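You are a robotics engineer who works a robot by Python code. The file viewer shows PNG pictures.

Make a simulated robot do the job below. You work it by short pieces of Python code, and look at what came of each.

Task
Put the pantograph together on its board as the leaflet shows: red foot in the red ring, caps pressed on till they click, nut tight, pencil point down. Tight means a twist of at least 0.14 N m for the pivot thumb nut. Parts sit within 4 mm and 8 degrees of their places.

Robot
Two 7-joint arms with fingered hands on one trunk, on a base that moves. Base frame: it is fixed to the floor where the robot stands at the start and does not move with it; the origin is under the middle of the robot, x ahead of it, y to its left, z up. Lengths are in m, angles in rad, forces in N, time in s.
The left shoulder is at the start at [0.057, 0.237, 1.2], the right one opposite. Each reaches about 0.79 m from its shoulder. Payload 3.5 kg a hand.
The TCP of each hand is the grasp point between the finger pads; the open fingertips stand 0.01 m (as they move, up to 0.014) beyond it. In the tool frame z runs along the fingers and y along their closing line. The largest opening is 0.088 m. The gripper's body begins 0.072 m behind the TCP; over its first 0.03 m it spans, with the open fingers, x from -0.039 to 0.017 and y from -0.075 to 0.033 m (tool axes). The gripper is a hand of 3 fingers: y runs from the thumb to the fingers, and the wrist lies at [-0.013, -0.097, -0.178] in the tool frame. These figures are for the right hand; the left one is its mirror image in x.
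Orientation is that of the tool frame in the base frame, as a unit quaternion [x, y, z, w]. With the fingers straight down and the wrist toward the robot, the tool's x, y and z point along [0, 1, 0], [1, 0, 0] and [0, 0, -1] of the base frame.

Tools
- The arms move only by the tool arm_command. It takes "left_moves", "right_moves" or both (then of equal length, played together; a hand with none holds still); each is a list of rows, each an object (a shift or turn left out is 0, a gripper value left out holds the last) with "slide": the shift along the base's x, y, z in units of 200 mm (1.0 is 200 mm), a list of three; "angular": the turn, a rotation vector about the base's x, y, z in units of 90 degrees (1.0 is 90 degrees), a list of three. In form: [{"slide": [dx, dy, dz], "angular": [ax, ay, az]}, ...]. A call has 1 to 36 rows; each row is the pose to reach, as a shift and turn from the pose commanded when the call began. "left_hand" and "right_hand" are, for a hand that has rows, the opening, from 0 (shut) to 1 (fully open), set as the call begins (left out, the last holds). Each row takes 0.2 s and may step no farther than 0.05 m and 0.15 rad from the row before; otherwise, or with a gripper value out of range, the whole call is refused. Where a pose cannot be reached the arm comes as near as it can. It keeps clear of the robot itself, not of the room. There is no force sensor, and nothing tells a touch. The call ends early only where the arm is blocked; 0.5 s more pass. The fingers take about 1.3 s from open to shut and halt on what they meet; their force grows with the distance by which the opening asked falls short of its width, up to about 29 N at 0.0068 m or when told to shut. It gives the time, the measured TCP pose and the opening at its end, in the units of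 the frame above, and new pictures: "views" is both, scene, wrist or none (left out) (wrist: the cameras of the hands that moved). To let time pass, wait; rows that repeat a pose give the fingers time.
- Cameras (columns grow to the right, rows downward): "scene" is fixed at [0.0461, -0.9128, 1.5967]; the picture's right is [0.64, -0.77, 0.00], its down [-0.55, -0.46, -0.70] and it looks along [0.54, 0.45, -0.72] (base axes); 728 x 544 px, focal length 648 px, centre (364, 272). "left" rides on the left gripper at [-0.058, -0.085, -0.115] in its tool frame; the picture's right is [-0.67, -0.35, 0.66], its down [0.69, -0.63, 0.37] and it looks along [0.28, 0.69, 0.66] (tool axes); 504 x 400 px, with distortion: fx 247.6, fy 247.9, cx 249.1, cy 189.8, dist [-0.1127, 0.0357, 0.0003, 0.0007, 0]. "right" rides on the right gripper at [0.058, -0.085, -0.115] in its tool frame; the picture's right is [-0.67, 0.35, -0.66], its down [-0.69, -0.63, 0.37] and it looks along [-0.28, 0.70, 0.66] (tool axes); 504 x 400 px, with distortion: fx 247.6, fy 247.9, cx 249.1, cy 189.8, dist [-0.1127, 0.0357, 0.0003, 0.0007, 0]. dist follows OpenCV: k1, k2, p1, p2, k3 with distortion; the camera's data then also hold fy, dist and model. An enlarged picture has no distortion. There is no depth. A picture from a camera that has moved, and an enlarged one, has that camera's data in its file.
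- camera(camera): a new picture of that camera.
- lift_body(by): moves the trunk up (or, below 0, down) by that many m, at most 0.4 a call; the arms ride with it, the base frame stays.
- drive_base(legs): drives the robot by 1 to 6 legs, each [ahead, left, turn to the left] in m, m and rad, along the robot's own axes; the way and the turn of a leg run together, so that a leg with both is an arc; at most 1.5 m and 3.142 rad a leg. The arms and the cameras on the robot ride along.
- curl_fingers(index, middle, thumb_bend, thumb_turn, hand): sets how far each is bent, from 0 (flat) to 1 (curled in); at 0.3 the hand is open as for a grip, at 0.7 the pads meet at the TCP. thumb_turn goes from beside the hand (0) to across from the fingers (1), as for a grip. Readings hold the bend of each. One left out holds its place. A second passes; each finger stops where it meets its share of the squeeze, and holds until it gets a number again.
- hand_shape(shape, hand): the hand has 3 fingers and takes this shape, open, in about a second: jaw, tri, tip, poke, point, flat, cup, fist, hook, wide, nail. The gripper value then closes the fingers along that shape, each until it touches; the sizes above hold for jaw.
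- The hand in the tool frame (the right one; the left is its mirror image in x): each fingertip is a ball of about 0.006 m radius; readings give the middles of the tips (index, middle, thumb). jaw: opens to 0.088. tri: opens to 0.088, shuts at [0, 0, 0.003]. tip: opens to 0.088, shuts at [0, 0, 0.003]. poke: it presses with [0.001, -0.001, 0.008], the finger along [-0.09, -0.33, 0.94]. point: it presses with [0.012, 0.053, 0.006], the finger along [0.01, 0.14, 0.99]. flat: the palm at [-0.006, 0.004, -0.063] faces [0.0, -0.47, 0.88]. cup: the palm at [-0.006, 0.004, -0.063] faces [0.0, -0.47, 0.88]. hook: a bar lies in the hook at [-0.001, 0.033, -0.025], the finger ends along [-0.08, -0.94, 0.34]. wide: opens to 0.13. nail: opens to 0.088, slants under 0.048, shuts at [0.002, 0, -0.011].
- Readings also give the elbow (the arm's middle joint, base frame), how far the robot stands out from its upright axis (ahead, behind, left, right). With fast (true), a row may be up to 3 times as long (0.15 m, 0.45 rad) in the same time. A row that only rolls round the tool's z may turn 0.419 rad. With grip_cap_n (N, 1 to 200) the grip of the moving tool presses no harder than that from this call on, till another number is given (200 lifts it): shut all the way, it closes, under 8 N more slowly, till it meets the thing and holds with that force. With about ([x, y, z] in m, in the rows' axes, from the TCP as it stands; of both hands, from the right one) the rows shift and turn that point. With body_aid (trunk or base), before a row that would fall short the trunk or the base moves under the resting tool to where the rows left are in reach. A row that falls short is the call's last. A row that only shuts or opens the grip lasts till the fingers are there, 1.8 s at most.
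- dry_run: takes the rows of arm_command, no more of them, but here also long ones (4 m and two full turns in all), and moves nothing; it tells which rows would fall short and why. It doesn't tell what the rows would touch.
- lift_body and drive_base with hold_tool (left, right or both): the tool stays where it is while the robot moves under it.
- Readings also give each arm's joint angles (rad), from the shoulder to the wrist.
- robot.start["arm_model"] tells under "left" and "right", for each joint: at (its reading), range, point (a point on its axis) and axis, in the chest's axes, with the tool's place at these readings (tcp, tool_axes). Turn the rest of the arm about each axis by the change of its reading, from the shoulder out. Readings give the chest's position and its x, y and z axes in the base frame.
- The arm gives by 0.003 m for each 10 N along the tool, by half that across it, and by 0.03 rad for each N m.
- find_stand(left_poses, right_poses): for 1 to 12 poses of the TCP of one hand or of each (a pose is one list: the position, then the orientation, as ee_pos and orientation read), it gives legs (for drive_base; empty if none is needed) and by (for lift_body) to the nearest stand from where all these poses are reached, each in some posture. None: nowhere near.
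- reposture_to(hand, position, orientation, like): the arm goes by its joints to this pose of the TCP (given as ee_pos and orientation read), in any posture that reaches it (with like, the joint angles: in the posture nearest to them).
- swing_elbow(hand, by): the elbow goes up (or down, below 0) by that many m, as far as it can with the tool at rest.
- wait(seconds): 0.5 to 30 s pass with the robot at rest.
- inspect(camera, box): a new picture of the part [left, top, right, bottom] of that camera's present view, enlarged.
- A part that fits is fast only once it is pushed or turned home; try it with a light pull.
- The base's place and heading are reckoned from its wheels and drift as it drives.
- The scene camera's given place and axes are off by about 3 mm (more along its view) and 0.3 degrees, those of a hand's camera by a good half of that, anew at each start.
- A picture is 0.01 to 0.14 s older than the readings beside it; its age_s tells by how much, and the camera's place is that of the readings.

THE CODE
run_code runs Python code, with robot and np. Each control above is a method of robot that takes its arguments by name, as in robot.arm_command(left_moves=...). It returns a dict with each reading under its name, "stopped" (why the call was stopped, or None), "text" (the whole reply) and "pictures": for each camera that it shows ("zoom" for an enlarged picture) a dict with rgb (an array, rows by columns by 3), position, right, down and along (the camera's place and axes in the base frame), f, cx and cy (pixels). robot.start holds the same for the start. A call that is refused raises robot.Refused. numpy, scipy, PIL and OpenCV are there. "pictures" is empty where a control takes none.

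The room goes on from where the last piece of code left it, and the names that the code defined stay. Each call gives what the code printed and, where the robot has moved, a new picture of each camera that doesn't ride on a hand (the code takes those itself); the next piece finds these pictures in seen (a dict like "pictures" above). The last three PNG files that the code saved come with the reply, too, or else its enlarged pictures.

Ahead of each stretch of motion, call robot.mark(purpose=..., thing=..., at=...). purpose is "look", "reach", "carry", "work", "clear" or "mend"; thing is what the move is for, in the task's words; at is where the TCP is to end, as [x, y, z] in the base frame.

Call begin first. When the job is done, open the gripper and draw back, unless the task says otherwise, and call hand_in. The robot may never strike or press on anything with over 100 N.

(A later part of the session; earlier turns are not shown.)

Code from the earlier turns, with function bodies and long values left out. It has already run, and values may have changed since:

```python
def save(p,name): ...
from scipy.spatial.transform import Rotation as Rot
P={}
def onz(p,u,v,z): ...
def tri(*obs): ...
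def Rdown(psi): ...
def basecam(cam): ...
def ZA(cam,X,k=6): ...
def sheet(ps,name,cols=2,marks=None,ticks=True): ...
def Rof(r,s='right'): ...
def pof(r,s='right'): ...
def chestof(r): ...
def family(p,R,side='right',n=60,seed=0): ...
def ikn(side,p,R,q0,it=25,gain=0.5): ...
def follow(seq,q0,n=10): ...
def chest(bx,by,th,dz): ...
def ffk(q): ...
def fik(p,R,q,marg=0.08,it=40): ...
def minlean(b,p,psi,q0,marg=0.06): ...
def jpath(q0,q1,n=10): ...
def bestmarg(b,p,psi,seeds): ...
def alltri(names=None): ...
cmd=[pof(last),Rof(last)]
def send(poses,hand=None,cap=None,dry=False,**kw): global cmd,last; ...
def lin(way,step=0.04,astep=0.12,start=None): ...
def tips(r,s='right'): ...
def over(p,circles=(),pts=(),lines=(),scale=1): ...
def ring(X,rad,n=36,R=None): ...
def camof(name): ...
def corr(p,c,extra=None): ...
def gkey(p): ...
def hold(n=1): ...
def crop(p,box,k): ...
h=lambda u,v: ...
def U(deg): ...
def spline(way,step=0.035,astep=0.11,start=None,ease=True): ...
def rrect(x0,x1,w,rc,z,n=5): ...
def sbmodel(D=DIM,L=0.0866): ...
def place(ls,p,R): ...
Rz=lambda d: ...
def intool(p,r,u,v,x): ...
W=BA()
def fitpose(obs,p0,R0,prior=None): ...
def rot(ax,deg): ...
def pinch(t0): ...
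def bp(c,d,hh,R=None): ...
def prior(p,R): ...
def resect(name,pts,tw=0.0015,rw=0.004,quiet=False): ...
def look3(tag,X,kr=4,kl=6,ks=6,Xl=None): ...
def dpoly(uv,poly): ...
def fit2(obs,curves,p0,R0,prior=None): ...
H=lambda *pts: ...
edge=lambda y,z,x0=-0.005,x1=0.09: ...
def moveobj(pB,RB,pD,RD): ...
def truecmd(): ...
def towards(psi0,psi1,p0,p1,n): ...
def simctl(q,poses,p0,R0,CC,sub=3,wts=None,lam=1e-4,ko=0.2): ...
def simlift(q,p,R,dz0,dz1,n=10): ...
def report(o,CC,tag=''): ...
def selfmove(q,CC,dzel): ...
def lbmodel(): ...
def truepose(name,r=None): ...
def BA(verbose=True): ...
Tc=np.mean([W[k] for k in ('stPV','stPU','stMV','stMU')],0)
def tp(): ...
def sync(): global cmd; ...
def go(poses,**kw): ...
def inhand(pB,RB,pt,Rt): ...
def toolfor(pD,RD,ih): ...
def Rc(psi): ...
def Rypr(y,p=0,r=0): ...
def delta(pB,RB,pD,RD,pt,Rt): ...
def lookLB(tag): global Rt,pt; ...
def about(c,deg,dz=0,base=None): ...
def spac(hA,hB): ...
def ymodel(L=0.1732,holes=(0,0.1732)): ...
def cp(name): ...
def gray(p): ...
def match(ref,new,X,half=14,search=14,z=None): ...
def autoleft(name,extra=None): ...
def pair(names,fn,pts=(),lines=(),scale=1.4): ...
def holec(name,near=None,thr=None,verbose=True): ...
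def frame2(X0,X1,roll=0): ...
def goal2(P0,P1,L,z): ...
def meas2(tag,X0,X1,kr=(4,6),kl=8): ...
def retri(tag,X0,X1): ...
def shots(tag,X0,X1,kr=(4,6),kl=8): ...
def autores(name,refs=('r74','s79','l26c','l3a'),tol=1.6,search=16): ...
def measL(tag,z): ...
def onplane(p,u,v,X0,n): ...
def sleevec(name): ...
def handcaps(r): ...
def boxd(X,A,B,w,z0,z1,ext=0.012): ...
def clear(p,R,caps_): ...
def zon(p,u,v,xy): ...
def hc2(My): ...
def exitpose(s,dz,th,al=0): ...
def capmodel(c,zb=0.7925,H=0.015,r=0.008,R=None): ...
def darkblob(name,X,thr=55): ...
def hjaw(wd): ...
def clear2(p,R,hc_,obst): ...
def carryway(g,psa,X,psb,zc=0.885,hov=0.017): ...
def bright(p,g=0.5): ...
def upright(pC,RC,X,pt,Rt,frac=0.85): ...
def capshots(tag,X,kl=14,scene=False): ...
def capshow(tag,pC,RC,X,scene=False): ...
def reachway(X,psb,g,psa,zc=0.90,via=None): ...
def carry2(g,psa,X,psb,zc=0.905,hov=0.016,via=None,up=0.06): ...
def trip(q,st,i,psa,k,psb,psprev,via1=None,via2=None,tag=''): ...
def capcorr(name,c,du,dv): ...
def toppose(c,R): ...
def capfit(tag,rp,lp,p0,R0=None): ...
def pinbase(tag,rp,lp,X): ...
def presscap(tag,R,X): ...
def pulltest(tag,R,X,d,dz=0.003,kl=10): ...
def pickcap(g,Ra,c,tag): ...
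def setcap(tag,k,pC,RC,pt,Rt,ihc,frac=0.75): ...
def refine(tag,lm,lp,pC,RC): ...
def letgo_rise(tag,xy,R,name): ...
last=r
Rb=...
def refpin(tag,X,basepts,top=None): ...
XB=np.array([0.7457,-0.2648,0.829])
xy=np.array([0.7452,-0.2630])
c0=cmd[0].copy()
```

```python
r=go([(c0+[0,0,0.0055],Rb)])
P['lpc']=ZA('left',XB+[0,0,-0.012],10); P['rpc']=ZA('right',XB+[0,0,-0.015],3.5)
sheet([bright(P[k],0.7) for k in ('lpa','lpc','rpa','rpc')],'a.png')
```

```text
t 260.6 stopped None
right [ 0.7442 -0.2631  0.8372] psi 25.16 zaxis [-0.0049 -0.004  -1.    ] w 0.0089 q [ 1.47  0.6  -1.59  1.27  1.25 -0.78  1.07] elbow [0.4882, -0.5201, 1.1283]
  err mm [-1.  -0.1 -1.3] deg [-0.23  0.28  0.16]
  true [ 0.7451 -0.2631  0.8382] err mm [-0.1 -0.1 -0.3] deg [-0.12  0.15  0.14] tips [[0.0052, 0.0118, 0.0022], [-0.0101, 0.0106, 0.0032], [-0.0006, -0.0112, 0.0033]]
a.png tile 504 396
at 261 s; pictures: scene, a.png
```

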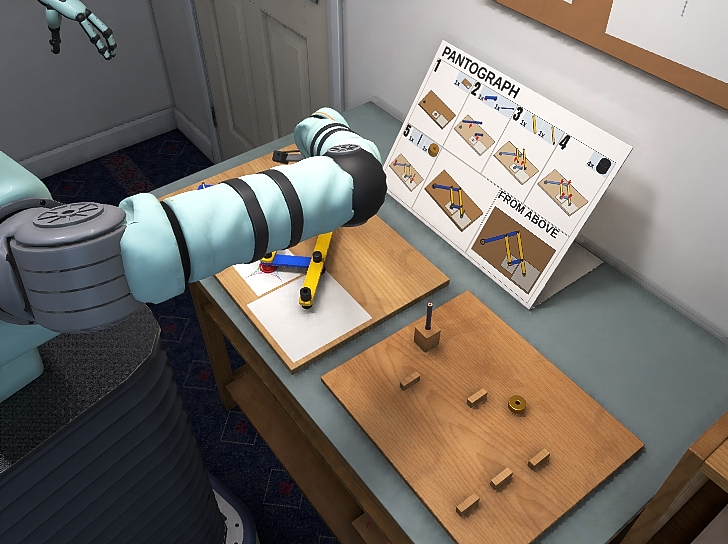

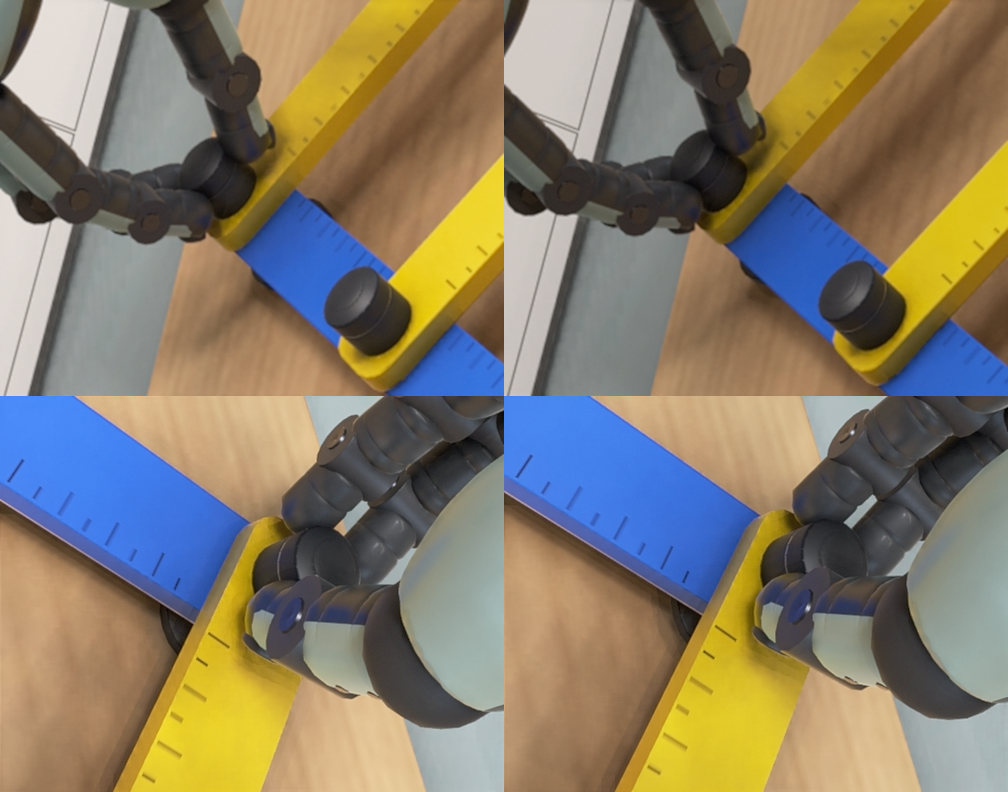

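```python
CC=chestof(last); q=np.array(last['right_joint angles'])
pen=W['pen'].copy(); print(pen)
for psi in (10,25,40,55):
    R=Rdown(psi)
    g=pen-R@np.array([-0.002,0,0]); 
    hld=np.array([0.5225,-0.394,0.8372])-R@np.array([-0.002,0,0])
    way=spline([(c0+[0,0,0.03],Rb),(np.array([0.68,-0.40,0.925]),Rdown((25+psi)/2)),(np.r_[g[:2],0.915],R)],start=[c0,Rb])
    way+=lin([(np.r_[g[:2],0.858],R),(np.r_[g[:2],0.93],R),(np.r_[hld[:2],0.93],R),(np.r_[hld[:2],0.858],R)],start=list(way[-1]))
    o=simctl(q,way,c0,Rb,CC); report(o,CC,str(psi))
```

```text
[ 0.593  -0.5858  0.8839]
10 end [ 1.3   1.22 -1.64  2.41  0.82 -1.36  2.03] maxerr 0.000 minmarg [1.4  0.82 0.9  0.01 1.55 1.48 0.97] maxstep 0.20 elbow z min 1.15
25 end [ 1.24  1.3  -1.59  2.38  0.76 -1.07  1.63] maxerr 0.000 minmarg [1.41 0.82 0.87 0.04 1.16 1.77 1.37] maxstep 0.27 elbow z min 1.15
40 end [ 1.17  1.35 -1.5   2.32  0.86 -0.81  1.15] maxerr 0.000 minmarg [1.41 0.84 0.99 0.1  0.68 2.   1.85] maxstep 0.27 elbow z min 1.15
55 end [ 1.15  1.37 -1.46  2.25  1.16 -0.64  0.58] maxerr 0.000 minmarg [1.42 0.89 0.99 0.18 0.39 2.03 1.93] maxstep 0.25 elbow z min 1.15
at 261 s; pictures: none, as the robot has not moved
```

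```python
robot.mark(purpose='clear',thing='fourth cap',at=[float(c0[0]),float(c0[1]),0.865])
r=go([(c0+[0,0,0.0005],Rb)])
r=go(hold(1),hand=0.36,cap=200)
assert last['right_grip_width']>0.026
Rp=Rdown(45)
g=pen-Rp@np.array([-0.002,0,0])
robot.mark(purpose='reach',thing='pencil',at=[float(g[0]),float(g[1]),0.912])
way=spline([(c0+[0,0,0.03],Rb,0.015),(np.array([0.68,-0.40,0.925]),Rdown(35)),(np.r_[g[:2],0.912],Rp)])
print(len(way))
r=go(way)
P['rpn']=ZA('right',pen+[0,0,-0.025],2.0); P['spn']=ZA('scene',pen+[0,0,-0.035],8)
mdl=[np.array([pen,pen-[0,0,0.056]]),ring(pen,0.0037)]
save(over(bright(cp('rpn')),lines=mdl,scale=2),'a.png'); save(over(cp('spn'),lines=mdl,scale=1),'b.png')
```

```text
t 261.2 stopped None
right [ 0.7437 -0.2627  0.8346] psi 25.16 zaxis [-0.0038 -0.0023 -1.    ] w 0.0087 q [ 1.46  0.59 -1.59  1.26  1.24 -0.78  1.06] elbow [0.4875, -0.5181, 1.1263]
  err mm [-1.5  0.3  1.1] deg [-0.13  0.22  0.16]
  true [ 0.7453 -0.2638  0.8345] err mm [ 0.1 -0.8  1. ] deg [-0.14  0.18  0.15] tips [[0.0052, 0.0118, 0.0022], [-0.0101, 0.0106, 0.0032], [-0.0006, -0.0112, 0.0033]]
t 262.6 stopped None
right [ 0.7438 -0.2627  0.8342] psi 25.16 zaxis [-0.0049 -0.004  -1.    ] w 0.0297 q [ 1.46  0.59 -1.59  1.26  1.24 -0.77  1.06] elbow [0.4875, -0.5181, 1.1263]
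  err mm [-1.4  0.3  0.7] deg [-0.23  0.28  0.16]
  true [ 0.7454 -0.2637  0.8341] err mm [ 0.2 -0.7  0.6] deg [-0.16  0.21  0.15] tips [[0.0042, 0.0213, 0.0028], [-0.009, 0.0222, 0.0045], [-0.0004, -0.0232, 0.0036]]
13
t 266.5 stopped None
right [ 0.5919 -0.5838  0.912 ] psi 45.08 zaxis [-0.0008 -0.0018 -1.    ] w 0.0297 q [ 1.16  1.66 -1.43  1.84  2.24 -0.62 -0.51] elbow [0.2839, -0.7377, 1.2186]
  err mm [0.3 0.5 0. ] deg [-0.11  0.04  0.08]
  true [ 0.5932 -0.5809  0.9113] err mm [ 1.6  3.4 -0.7] deg [-0.26 -0.02  0.08] tips [[0.0042, 0.0213, 0.0028], [-0.009, 0.0222, 0.0045], [-0.0004, -0.0232, 0.0036]]
at 267 s; pictures: scene, a.png, b.png
```

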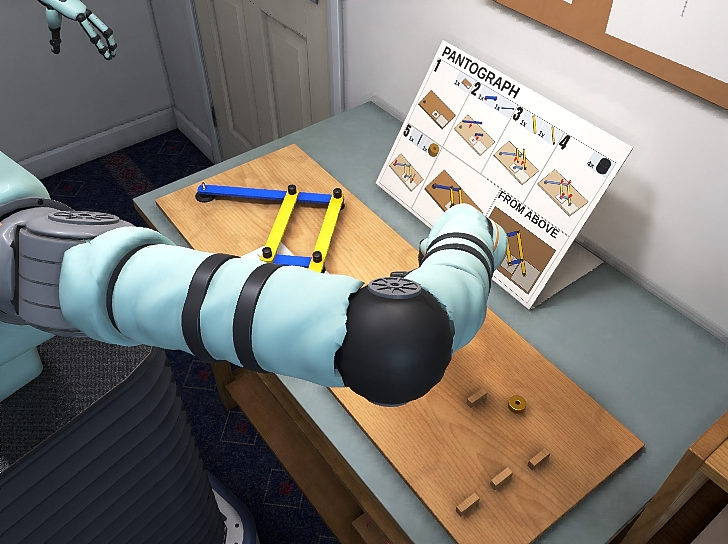

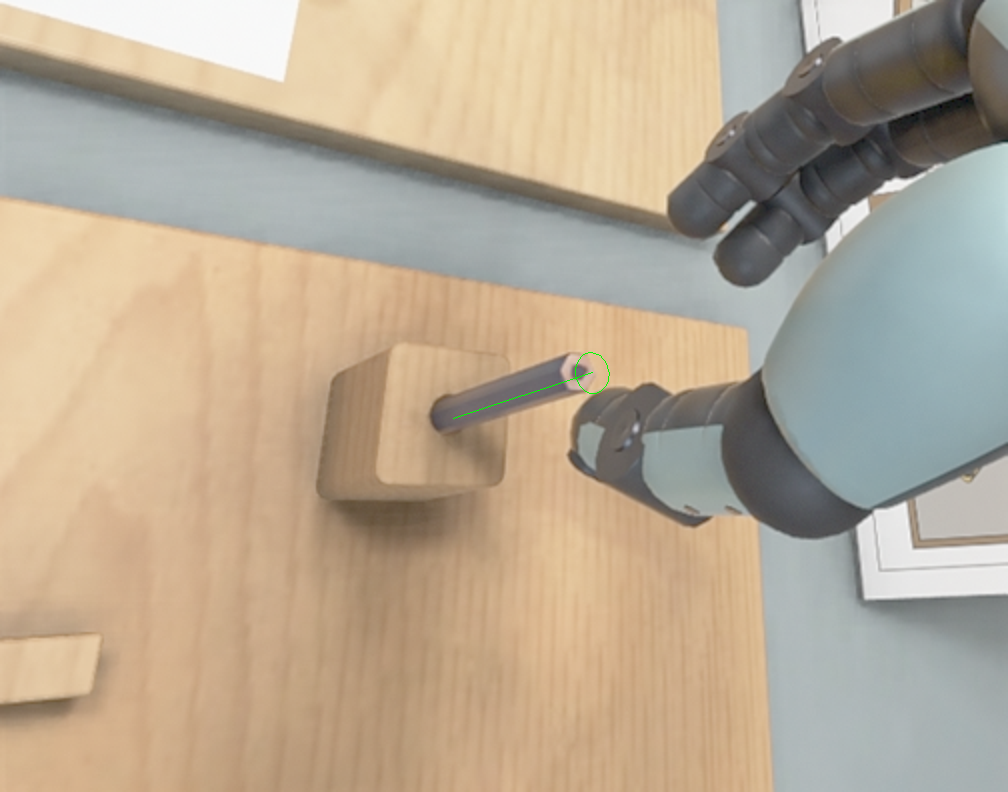

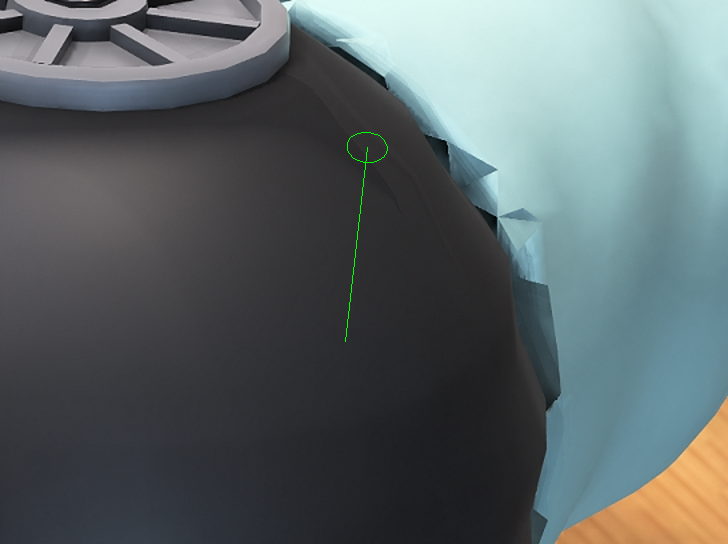

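```python
pt,Rt=truepose('rpn'); print(pt)
c=cp('rpn')
a=onz(c,*h(579,371),0.8839) if callable(h) else None
b=onz(c,*h(446,414),0.828)
print(a,b, 'in tool',Rt.T@(a-pt),Rt.T@(b-pt))
P['lpn']=ZA('left',pen+[0,0,-0.015],12)
P['lpn0']=ZA('left',np.array([0.56,-0.42,0.82]),3)
save(over(bright(cp('lpn')),lines=[np.array([a,b]),ring(a,0.0037)],scale=2),'a.png')
save(over(bright(cp('lpn0')),lines=[ring(np.array([0.5225,-0.394,0.8372]),0.009)],scale=2),'b.png')
print(last['text'])
```

```text
[ 0.5932 -0.5809  0.9113]
[ 0.5901 -0.585   0.8839] [ 0.5914 -0.5845  0.828 ] in tool [-0.0006 -0.005   0.0274] [-0.001  -0.0035  0.0833]
time: 266.5
left_ee_pos: [0.5507, 0.1515, 1.0502]
left_orientation: [0.966, 0.259, 0.0, -0.001]
left_grip_width: 0.0877
left_shape: jaw
left_bend: [0.3, 0.3, 0.3, 0.97]
left_fingertips: [[-0.0051, 0.0495, 0.0028], [0.0089, 0.0505, 0.0027], [-0.0002, -0.0499, 0.0008]]
left_joint angles: [0.347, 1.471, 0.077, 1.854, 2.424, -1.616, -0.157]
left_elbow: [0.2462, 0.3191, 1.1455]
right_ee_pos: [0.5919, -0.5838, 0.912]
right_orientation: [0.382, 0.924, -0.001, 0.0]
right_grip_width: 0.0297
right_shape: jaw
right_bend: [0.56, 0.55, 0.57, 1.0]
right_fingertips: [[0.0042, 0.0213, 0.0028], [-0.009, 0.0222, 0.0045], [-0.0004, -0.0232, 0.0036]]
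right_joint angles: [1.164, 1.662, -1.429, 1.836, 2.236, -0.62, -0.508]
right_elbow: [0.2839, -0.7377, 1.2186]
right joints allow a turn about the tool's z of: [0.175, -1.745]
trunk travel left (down, up): [-0.242, 0.213]
robot x, y, heading: [0.1274, -0.2179, -0.0]
stands out: [0.512, 0.264, 0.6, 0.591]
chest position: [0.138, -0.2161, 1.1677]
chest axes: [[0.9928, -0.0019, -0.1199], [0.0019, 1.0, -0.0001], [0.1199, -0.0001, 0.9928]]
at 267 s; pictures: a.png, b.png
```

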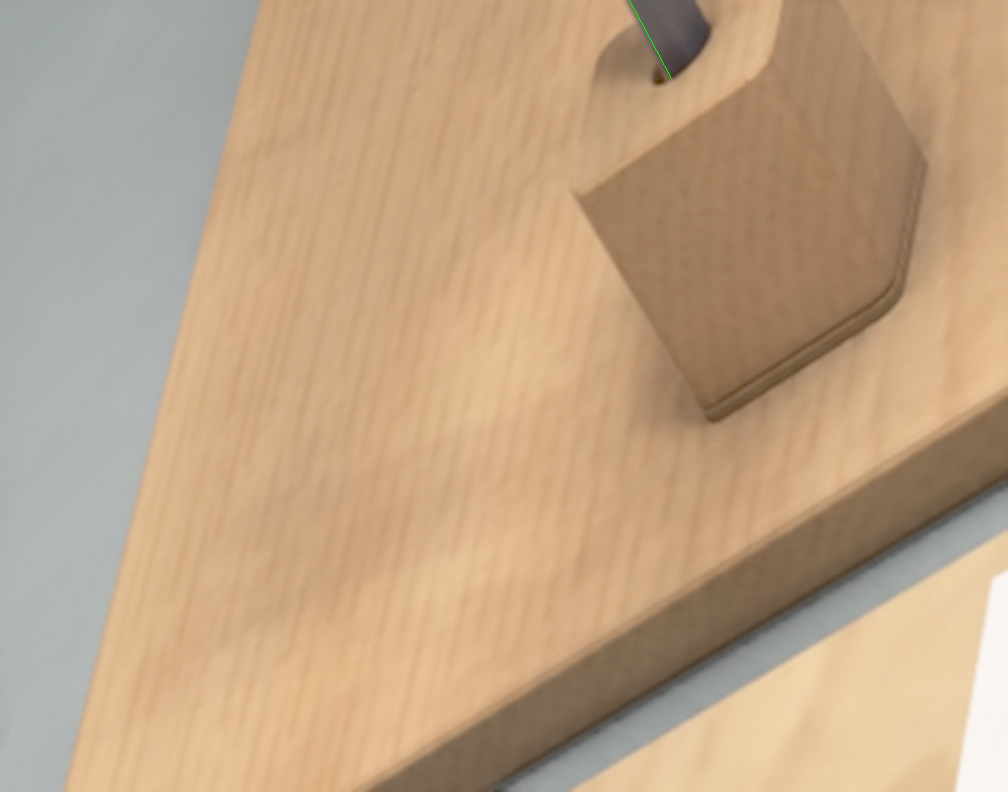

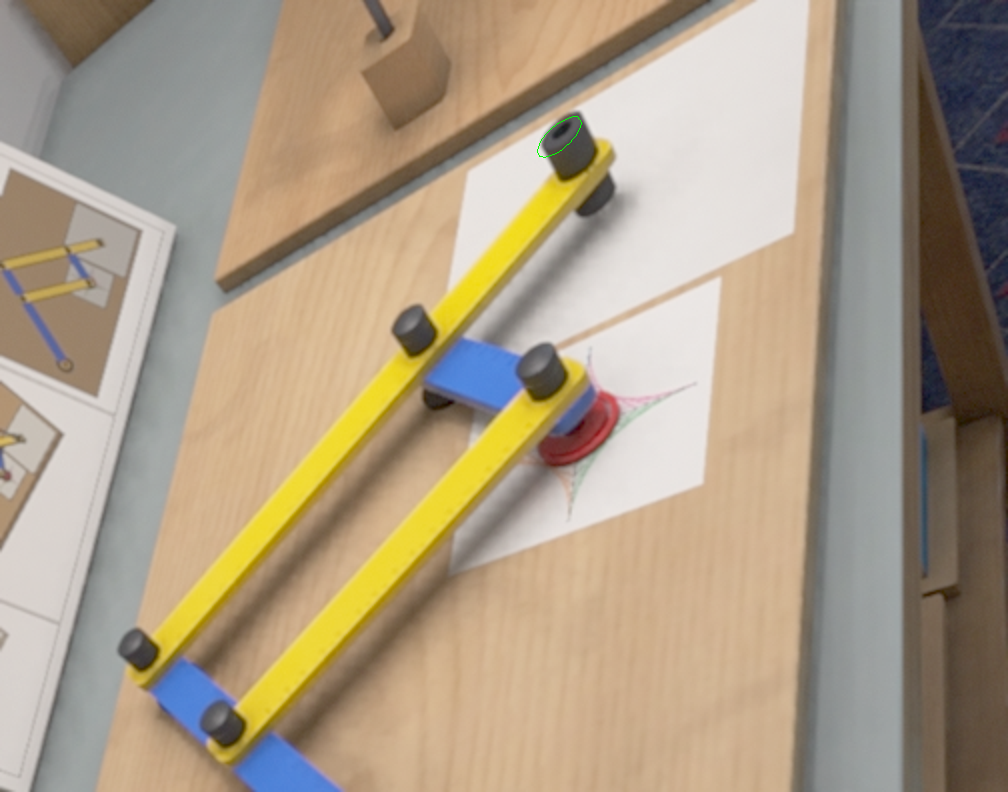

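```python
robot.mark(purpose='reach',thing='pencil',at=[0.590,-0.586,0.858])
p1=cmd[0]+Rp@np.array([0.0005,-0.003,0]); p1[2]=0.884
r=go(lin([(p1,Rp)],step=0.015))
P['rpn2']=ZA('right',pen+[0,0,-0.02],2.0)
save(over(bright(cp('rpn2')),lines=[np.array([a,b]),ring(a,0.0037)],scale=2),'a.png')
```

```text
t 267.4 stopped None
right [ 0.5878 -0.5859  0.8832] psi 45.08 zaxis [-0.0008 -0.0018 -1.    ] w 0.0297 q [ 1.1   1.63 -1.43  1.81  2.23 -0.56 -0.58] elbow [0.2911, -0.7406, 1.2011]
  err mm [-1.3  0.2 -0.8] deg [-0.11  0.04  0.08]
  true [ 0.5903 -0.5862  0.8824] err mm [ 1.2 -0.1 -1.6] deg [-0.08  0.02  0.  ] tips [[0.0042, 0.0213, 0.0028], [-0.009, 0.0222, 0.0045], [-0.0004, -0.0232, 0.0036]]
at 267 s; pictures: scene, a.png
```

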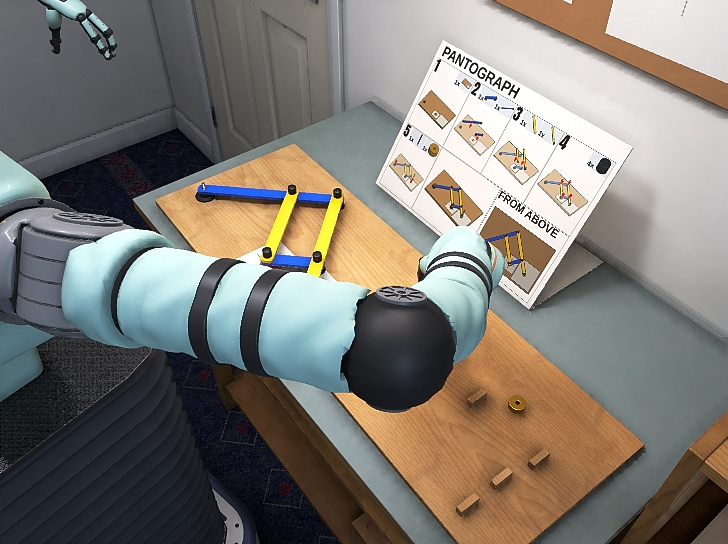

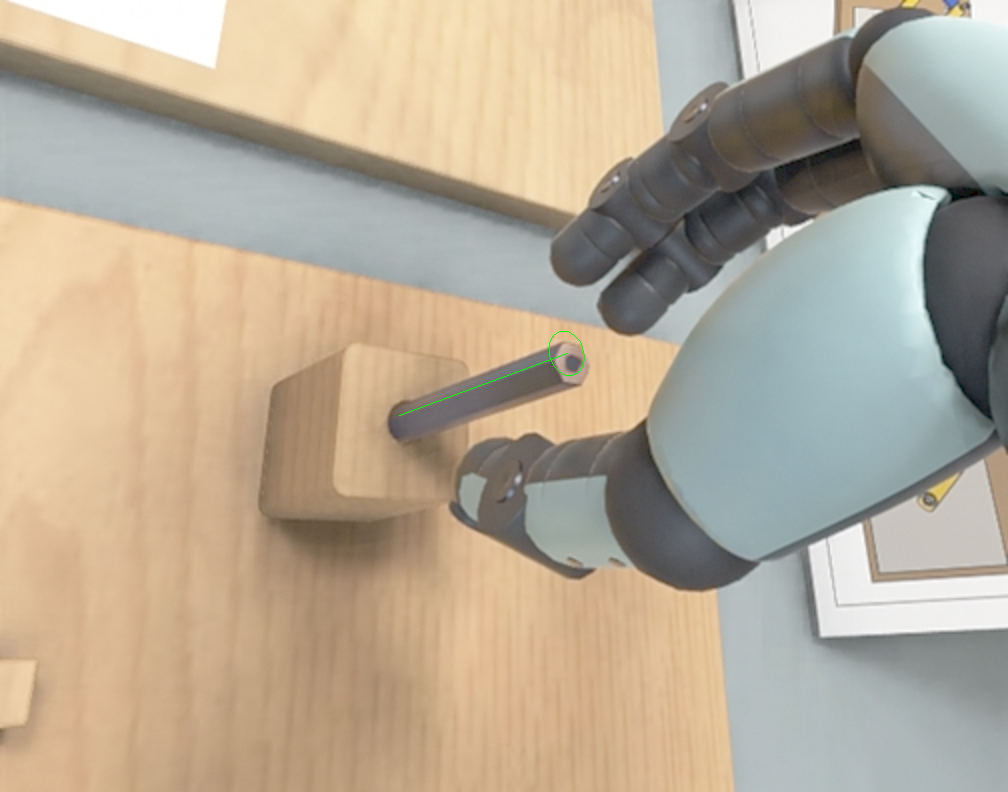

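```python
pt,Rt=truepose('rpn2'); c=cp('rpn2')
a2=onz(c,*h(572,363),0.8839); b2=onz(c,*h(405,421),0.828)
print(a2,b2,'in tool',Rt.T@(a2-pt),Rt.T@(b2-pt))
print(tri((cp('rpn'),*h(579,371)),(c,*h(572,363))))
# block top size as a depth check
for nm,cs in (('rpn',[(393,341),(509,355),(503,486),(376,484)]),('rpn2',[(346,342),(468,360),(460,500),(333,494)])):
    X=np.array([onz(cp(nm),*h(*u),0.828) for u in cs]); print(X.mean(0),np.linalg.norm(X-np.roll(X,1,0),axis=1))
# is the way on to the holder fine from this posture?
CC=chestof(last); q=np.array(last['right_joint angles'])
for psi in (25,35,45,55):
    R=Rdown(psi); hld=np.array([0.5225,-0.394,0.8372])-R@np.array([-0.002,0,0])
    way=lin([(np.r_[p1[:2],0.858],Rp),(np.r_[p1[:2],0.925],Rp),(np.r_[hld[:2],0.925],R),(np.r_[hld[:2],0.858],R)])
    o=simctl(q,way,cmd[0],cmd[1],CC); report(o,CC,str(psi))
```

```text
[ 0.5907 -0.5867  0.8839] [ 0.5924 -0.5858  0.828 ] in tool [-0.0007 -0.     -0.0015] [-0.0012  0.0018  0.0544]
(array([ 0.5904, -0.5858,  0.8839]), [0.0009, 0.0009])
[ 0.5919 -0.5847  0.828 ] [0.0299 0.0289 0.0297 0.0294]
[ 0.5923 -0.586   0.828 ] [0.0294 0.0293 0.0297 0.0282]
25 end [ 1.1   1.28 -1.45  2.36  0.79 -1.1   1.56] maxerr 0.000 minmarg [1.7  0.87 1.07 0.06 0.59 1.71 1.44] maxstep 0.42 elbow z min 1.14
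35 end [ 1.09  1.32 -1.44  2.32  0.83 -0.92  1.28] maxerr 0.000 minmarg [1.69 0.87 1.08 0.09 0.59 1.9  1.73] maxstep 0.35 elbow z min 1.15
45 end [ 1.11  1.34 -1.44  2.28  0.93 -0.76  0.96] maxerr 0.000 minmarg [1.68 0.87 1.08 0.14 0.59 2.05 2.05] maxstep 0.27 elbow z min 1.15
55 end [ 1.14  1.35 -1.47  2.22  1.13 -0.63  0.58] maxerr 0.000 minmarg [1.66 0.87 1.09 0.2  0.59 2.16 2.36] maxstep 0.19 elbow z min 1.16
at 267 s; pictures: none, as the robot has not moved
```

```python
p2=cmd[0]+Rp@np.array([0.001,0.0008,0]); p2[2]=0.859
r=go(lin([(p2,Rp)],step=0.013))
P['rpn3']=ZA('right',pen+[0,0,-0.025],3.0)
r=go(hold(1),hand=0.0,cap=6)
P['rpn4']=ZA('right',pen+[0,0,-0.025],3.0)
save(over(bright(cp('rpn3')),lines=[np.array([a2,b2]),ring(a2,0.0037)],scale=2),'a.png')
save(over(bright(cp('rpn4')),lines=[np.array([a2,b2]),ring(a2,0.0037)],scale=2),'b.png')
```

```text
t 268.3 stopped None
right [ 0.5877 -0.5841  0.8616] psi 45.08 zaxis [-0.0008 -0.0018 -1.    ] w 0.0297 q [ 1.13  1.6  -1.51  1.79  2.24 -0.49 -0.64] elbow [0.2972, -0.7346, 1.1981]
  err mm [-1.3  0.7  2.6] deg [-0.11  0.04  0.08]
  true [ 0.59   -0.5844  0.8615] err mm [1.1 0.4 2.5] deg [-0.18 -0.01  0.02] tips [[0.0042, 0.0213, 0.0028], [-0.009, 0.0222, 0.0045], [-0.0004, -0.0232, 0.0036]]
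t 270.0 stopped None
right [ 0.5887 -0.5834  0.8593] psi 45.08 zaxis [-0.0008 -0.0018 -1.    ] w 0.0025 q [ 1.13  1.6  -1.52  1.79  2.23 -0.49 -0.63] elbow [0.2995, -0.7327, 1.1991]
  err mm [-0.3  1.4  0.3] deg [-0.11  0.04  0.08]
  true [ 0.589  -0.5843  0.8608] err mm [0.  0.6 1.8] deg [-0.18 -0.04  0.02] tips [[0.0052, 0.0025, 0.0022], [-0.0091, 0.0068, 0.0035], [-0.0004, -0.0064, 0.0016]]
at 270 s; pictures: scene, a.png, b.png
```

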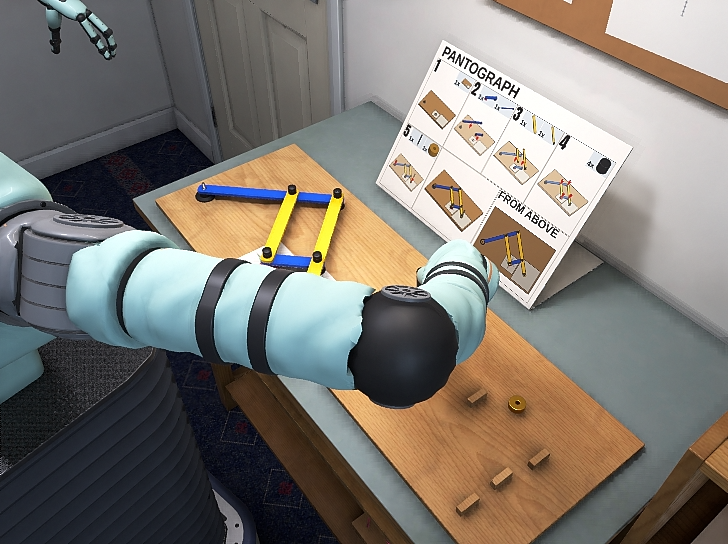

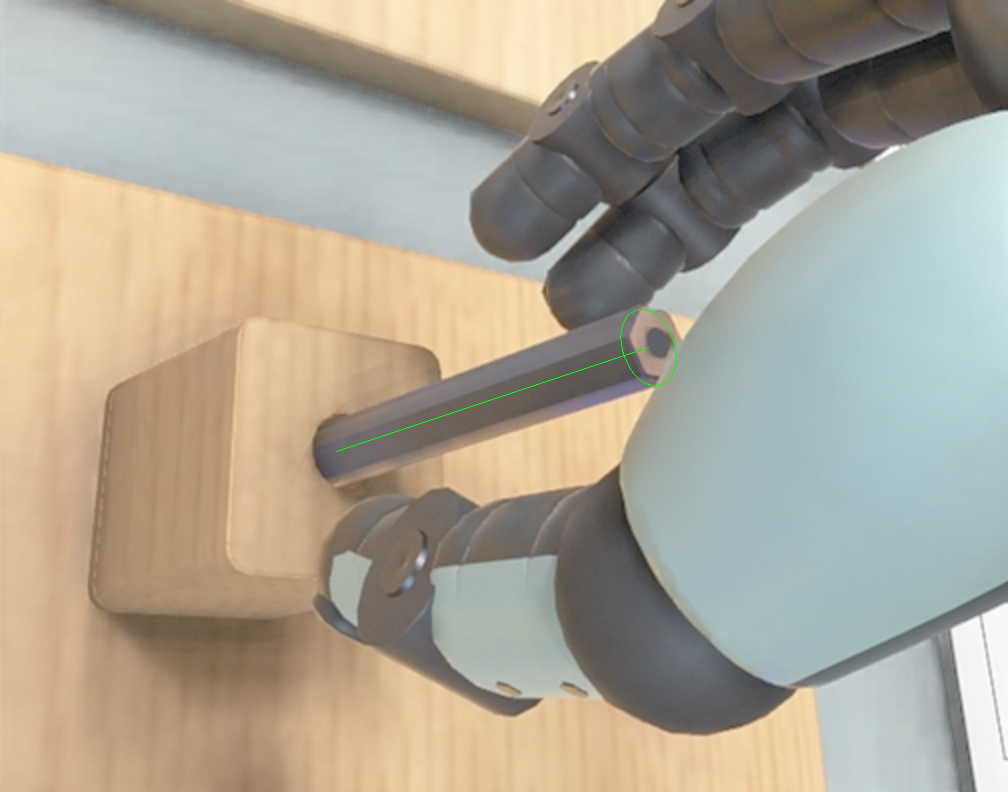

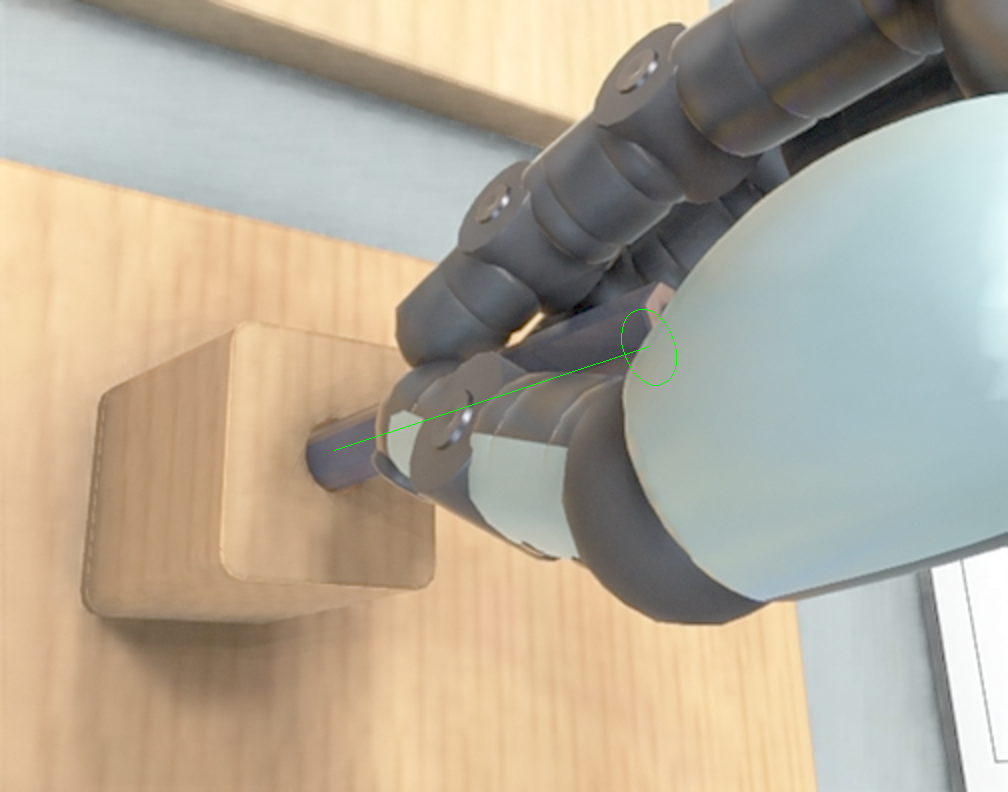

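```python
robot.mark(purpose='carry',thing='pencil',at=[0.5211,-0.3926,0.86])
pu=cmd[0].copy()
r=go([(np.r_[pu[:2],z],Rp) for z in (0.865,0.873,0.883,0.895,0.908,0.921)])
pt,Rt=tp()
Xt=pt+Rt@np.array([-0.003,0.001,0.045])
P['rp5']=ZA('right',Xt,3.0); P['lp5']=ZA('left',Xt+[0,0,-0.02],10)
save(over(bright(cp('rp5')),scale=2),'a.png'); save(over(bright(cp('lp5')),scale=2),'b.png')
```

```text
t 271.6 stopped None
right [ 0.5883 -0.5869  0.9209] psi 45.08 zaxis [-0.0015 -0.0037 -1.    ] w 0.0029 q [ 1.21  1.7  -1.46  1.86  2.27 -0.64 -0.52] elbow [0.2751, -0.7387, 1.2245]
  err mm [-0.7 -2.1 -0.1] deg [-0.21  0.09  0.08]
  true [ 0.5883 -0.5857  0.9207] err mm [-0.7 -0.9 -0.3] deg [-0.25 -0.03  0.02] tips [[0.0052, 0.0025, 0.0022], [-0.0095, 0.0061, 0.0032], [-0.0004, -0.0064, 0.0016]]
at 272 s; pictures: scene, a.png, b.png
```

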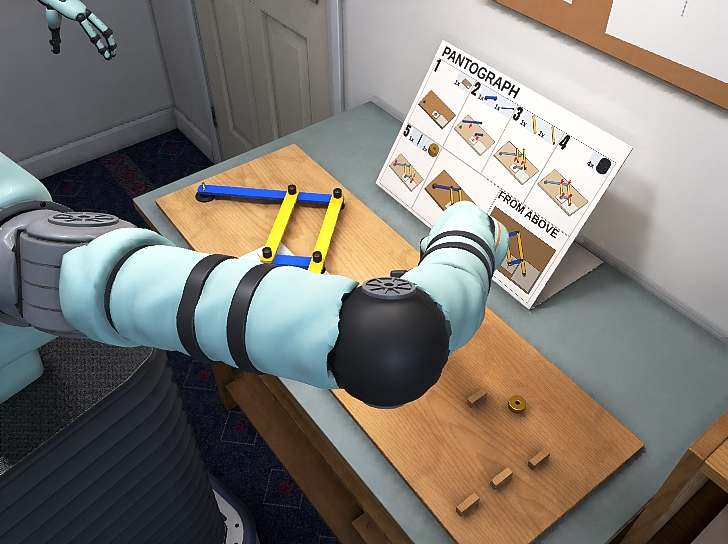

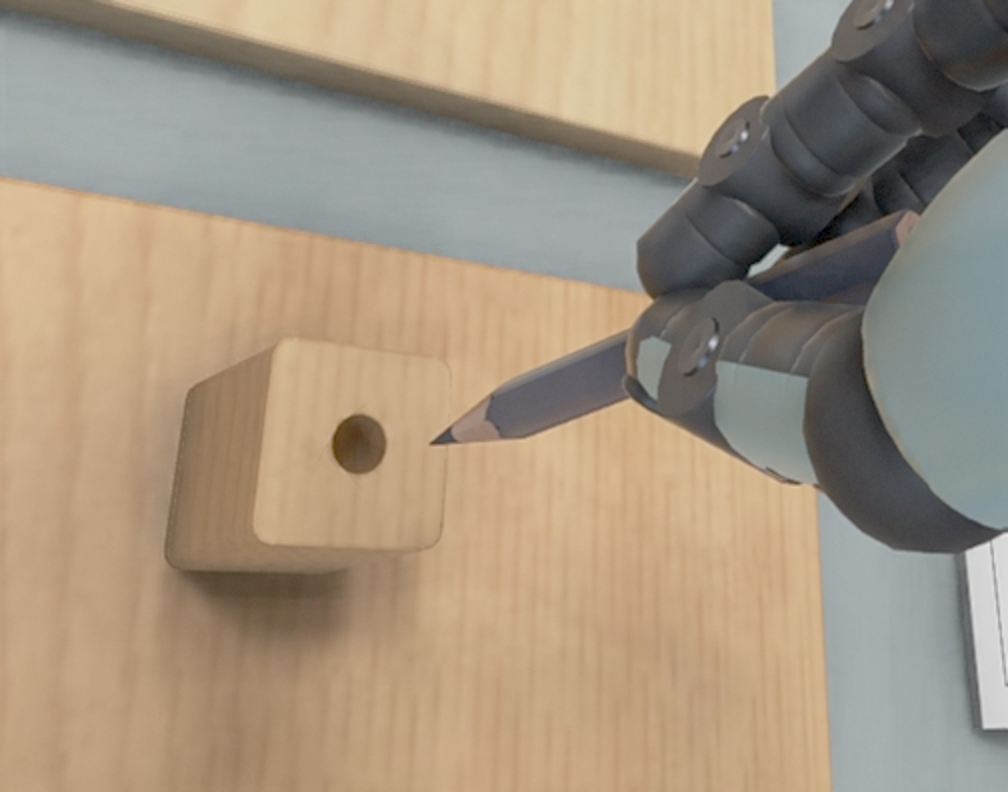

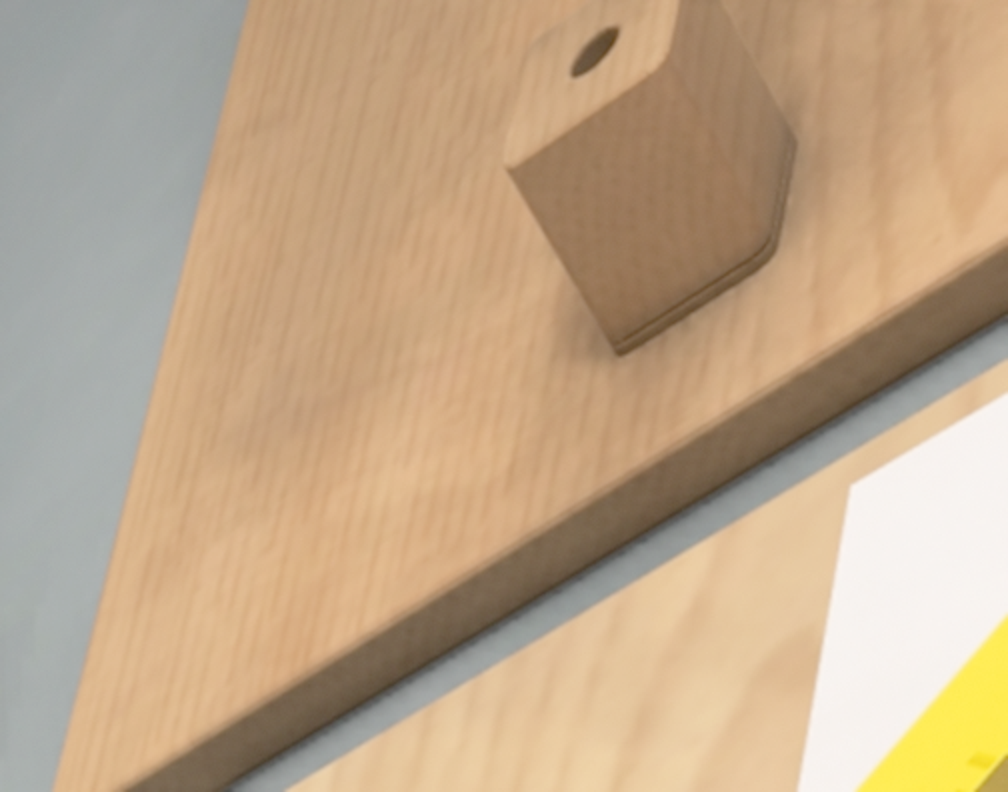

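```python
pt,Rt=truepose('rp5'); c=cp('rp5')
for dz in (0.058,0.062,0.066,0.07):
    X=onz(c,*h(429,445),pt[2]-dz); print(dz,Rt.T@(X-pt))
X=onz(c,*h(912,236),pt[2]+0.024); print('top',Rt.T@(X-pt))
print('hole',onz(c,*h(359,444),0.828))
# holder from the left picture
P['lh0']=ZA('left',np.array([0.5225,-0.394,0.825]),14)
P['lh0c']=ZA('left',Tc3 if 'Tc3' in globals() else np.r_[Tc[:2],0.80],6)
autoleft('lh0c')
save(over(bright(cp('lh0')),lines=[ring(np.array([0.5225,-0.394,0.8372]),0.009),ring(np.array([0.5225,-0.394,0.8372]),0.004)],scale=2),'a.png')
```

```text
0.058 [ 0.0001 -0.0059  0.058 ]
0.062 [-0.0012 -0.0042  0.062 ]
0.066 [-0.0026 -0.0024  0.066 ]
0.07 [-0.004  -0.0006  0.07  ]
top [-0.0032  0.0049 -0.024 ]
hole [ 0.5917 -0.5856  0.828 ]
left resected {'stPV': np.float64(0.1), 'stMU': np.float64(0.2), 'stMV': np.float64(0.4), 'pd': np.float64(0.5), 'pc': np.float64(0.2)}
at 272 s; pictures: a.png
```

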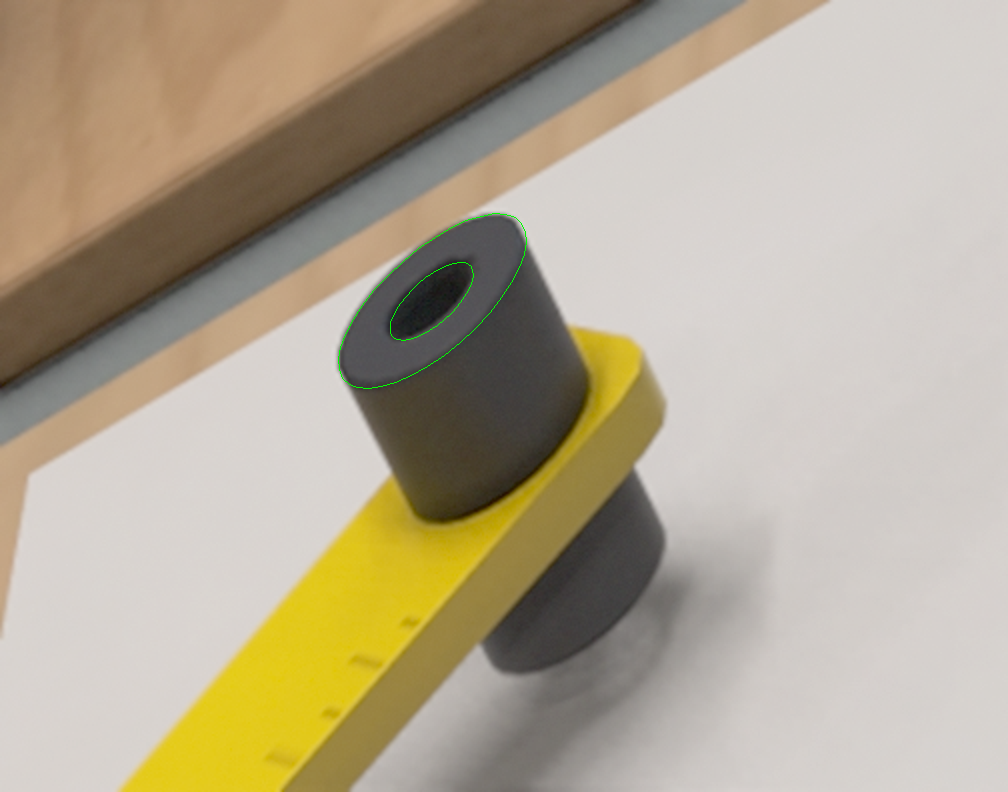

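```python
Hh=np.array([0.5225,-0.394,0.8372])
tipT=np.array([-0.0026,-0.0024,0.066]); topT=np.array([-0.0032,0.0049,-0.024])
def align(R,dT,target=np.array([0,0,-1.0])):
    d=R@dT/np.linalg.norm(dT); ax_=np.cross(d,target); s=np.linalg.norm(ax_)
    return Rot.from_rotvec(ax_/s*np.arctan2(s,d@target)).as_matrix()@R
Rh=align(Rdown(50),tipT-topT)
ph=Hh+[0,0,0.012]-Rh@tipT
print(ph,Rh[:,2])
way=spline([((cmd[0]+ph)/2+[0,0,0.008],Rot.from_matrix([Rp,Rh]).mean().as_matrix()),(ph,Rh)],step=0.025)
CC=chestof(last); q=np.array(last['right_joint angles'])
o=simctl(q,way+lin([(ph-[0,0,0.055],Rh)],start=[ph,Rh]),cmd[0],cmd[1],CC); report(o,CC)
robot.mark(purpose='carry',thing='pencil',at=[float(ph[0]),float(ph[1]),0.862])
r=go(way)
def penshots(tag,X):
    P['l'+tag+'0']=ZA('left',np.r_[Tc[:2],0.80],6); autoleft('l'+tag+'0')
    P['l'+tag]=ZA('left',X,7); P['r'+tag+'0']=ZA('right',X,1.5); P['r'+tag]=ZA('right',X,3.0)
    P['s'+tag]=ZA('scene',X,8)
    autores('r'+tag+'0')
    return truepose('r'+tag)
pt,Rt=penshots('p6',Hh+[0,0,0.03])
def penshow(tag,tip,top,Hc=None,scene=True):
    Hc=Hh if Hc is None else Hc
    L=[np.array([tip,top]),ring(Hc,0.009),ring(Hc,0.004)]
    save(over(bright(cp('r'+tag)),lines=L,scale=2),'a.png'); save(over(bright(cp('l'+tag)),lines=L,scale=2),'b.png')
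    if scene: save(over(cp('s'+tag),lines=L,scale=1),'c.png')
penshow('p6',pt+Rt@tipT,pt+Rt@topT)
```

```text
[ 0.5183 -0.3943  0.9152] [ 0.0571  0.0577 -0.9967]
 end [ 1.06  1.4  -1.43  2.29  0.86 -0.59  0.83] maxerr 0.000 minmarg [1.67 0.86 1.04 0.13 0.67 2.23 2.18] maxstep 0.18 elbow z min 1.16
t 273.9 stopped None
right [ 0.5162 -0.3934  0.9152] psi 50.00 zaxis [ 0.0584  0.0553 -0.9968] w 0.0019 q [ 1.22  1.48 -1.44  2.37  1.07 -0.65  0.79] elbow [0.3319, -0.7223, 1.1994]
  err mm [-2.1  0.9  0. ] deg [-0.13 -0.08 -0.03]
  true [ 0.5171 -0.3934  0.917 ] err mm [-1.2  0.9  1.9] deg [-0.25  0.08 -0.04] tips [[0.0052, 0.0025, 0.0022], [-0.0095, 0.0061, 0.0035], [0.0004, -0.0071, 0.0027]]
left resected {'stPV': np.float64(0.3), 'stMU': np.float64(0.3), 'stMV': np.float64(0.4), 'pd': np.float64(0.5), 'pc': np.float64(0.2)}
rp60 resected {'stMU': 0.4, 'stMV': 0.3, 'pc': 0.1} [0.2 0.1 0.2]
at 274 s; pictures: scene, a.png, b.png, c.png
```

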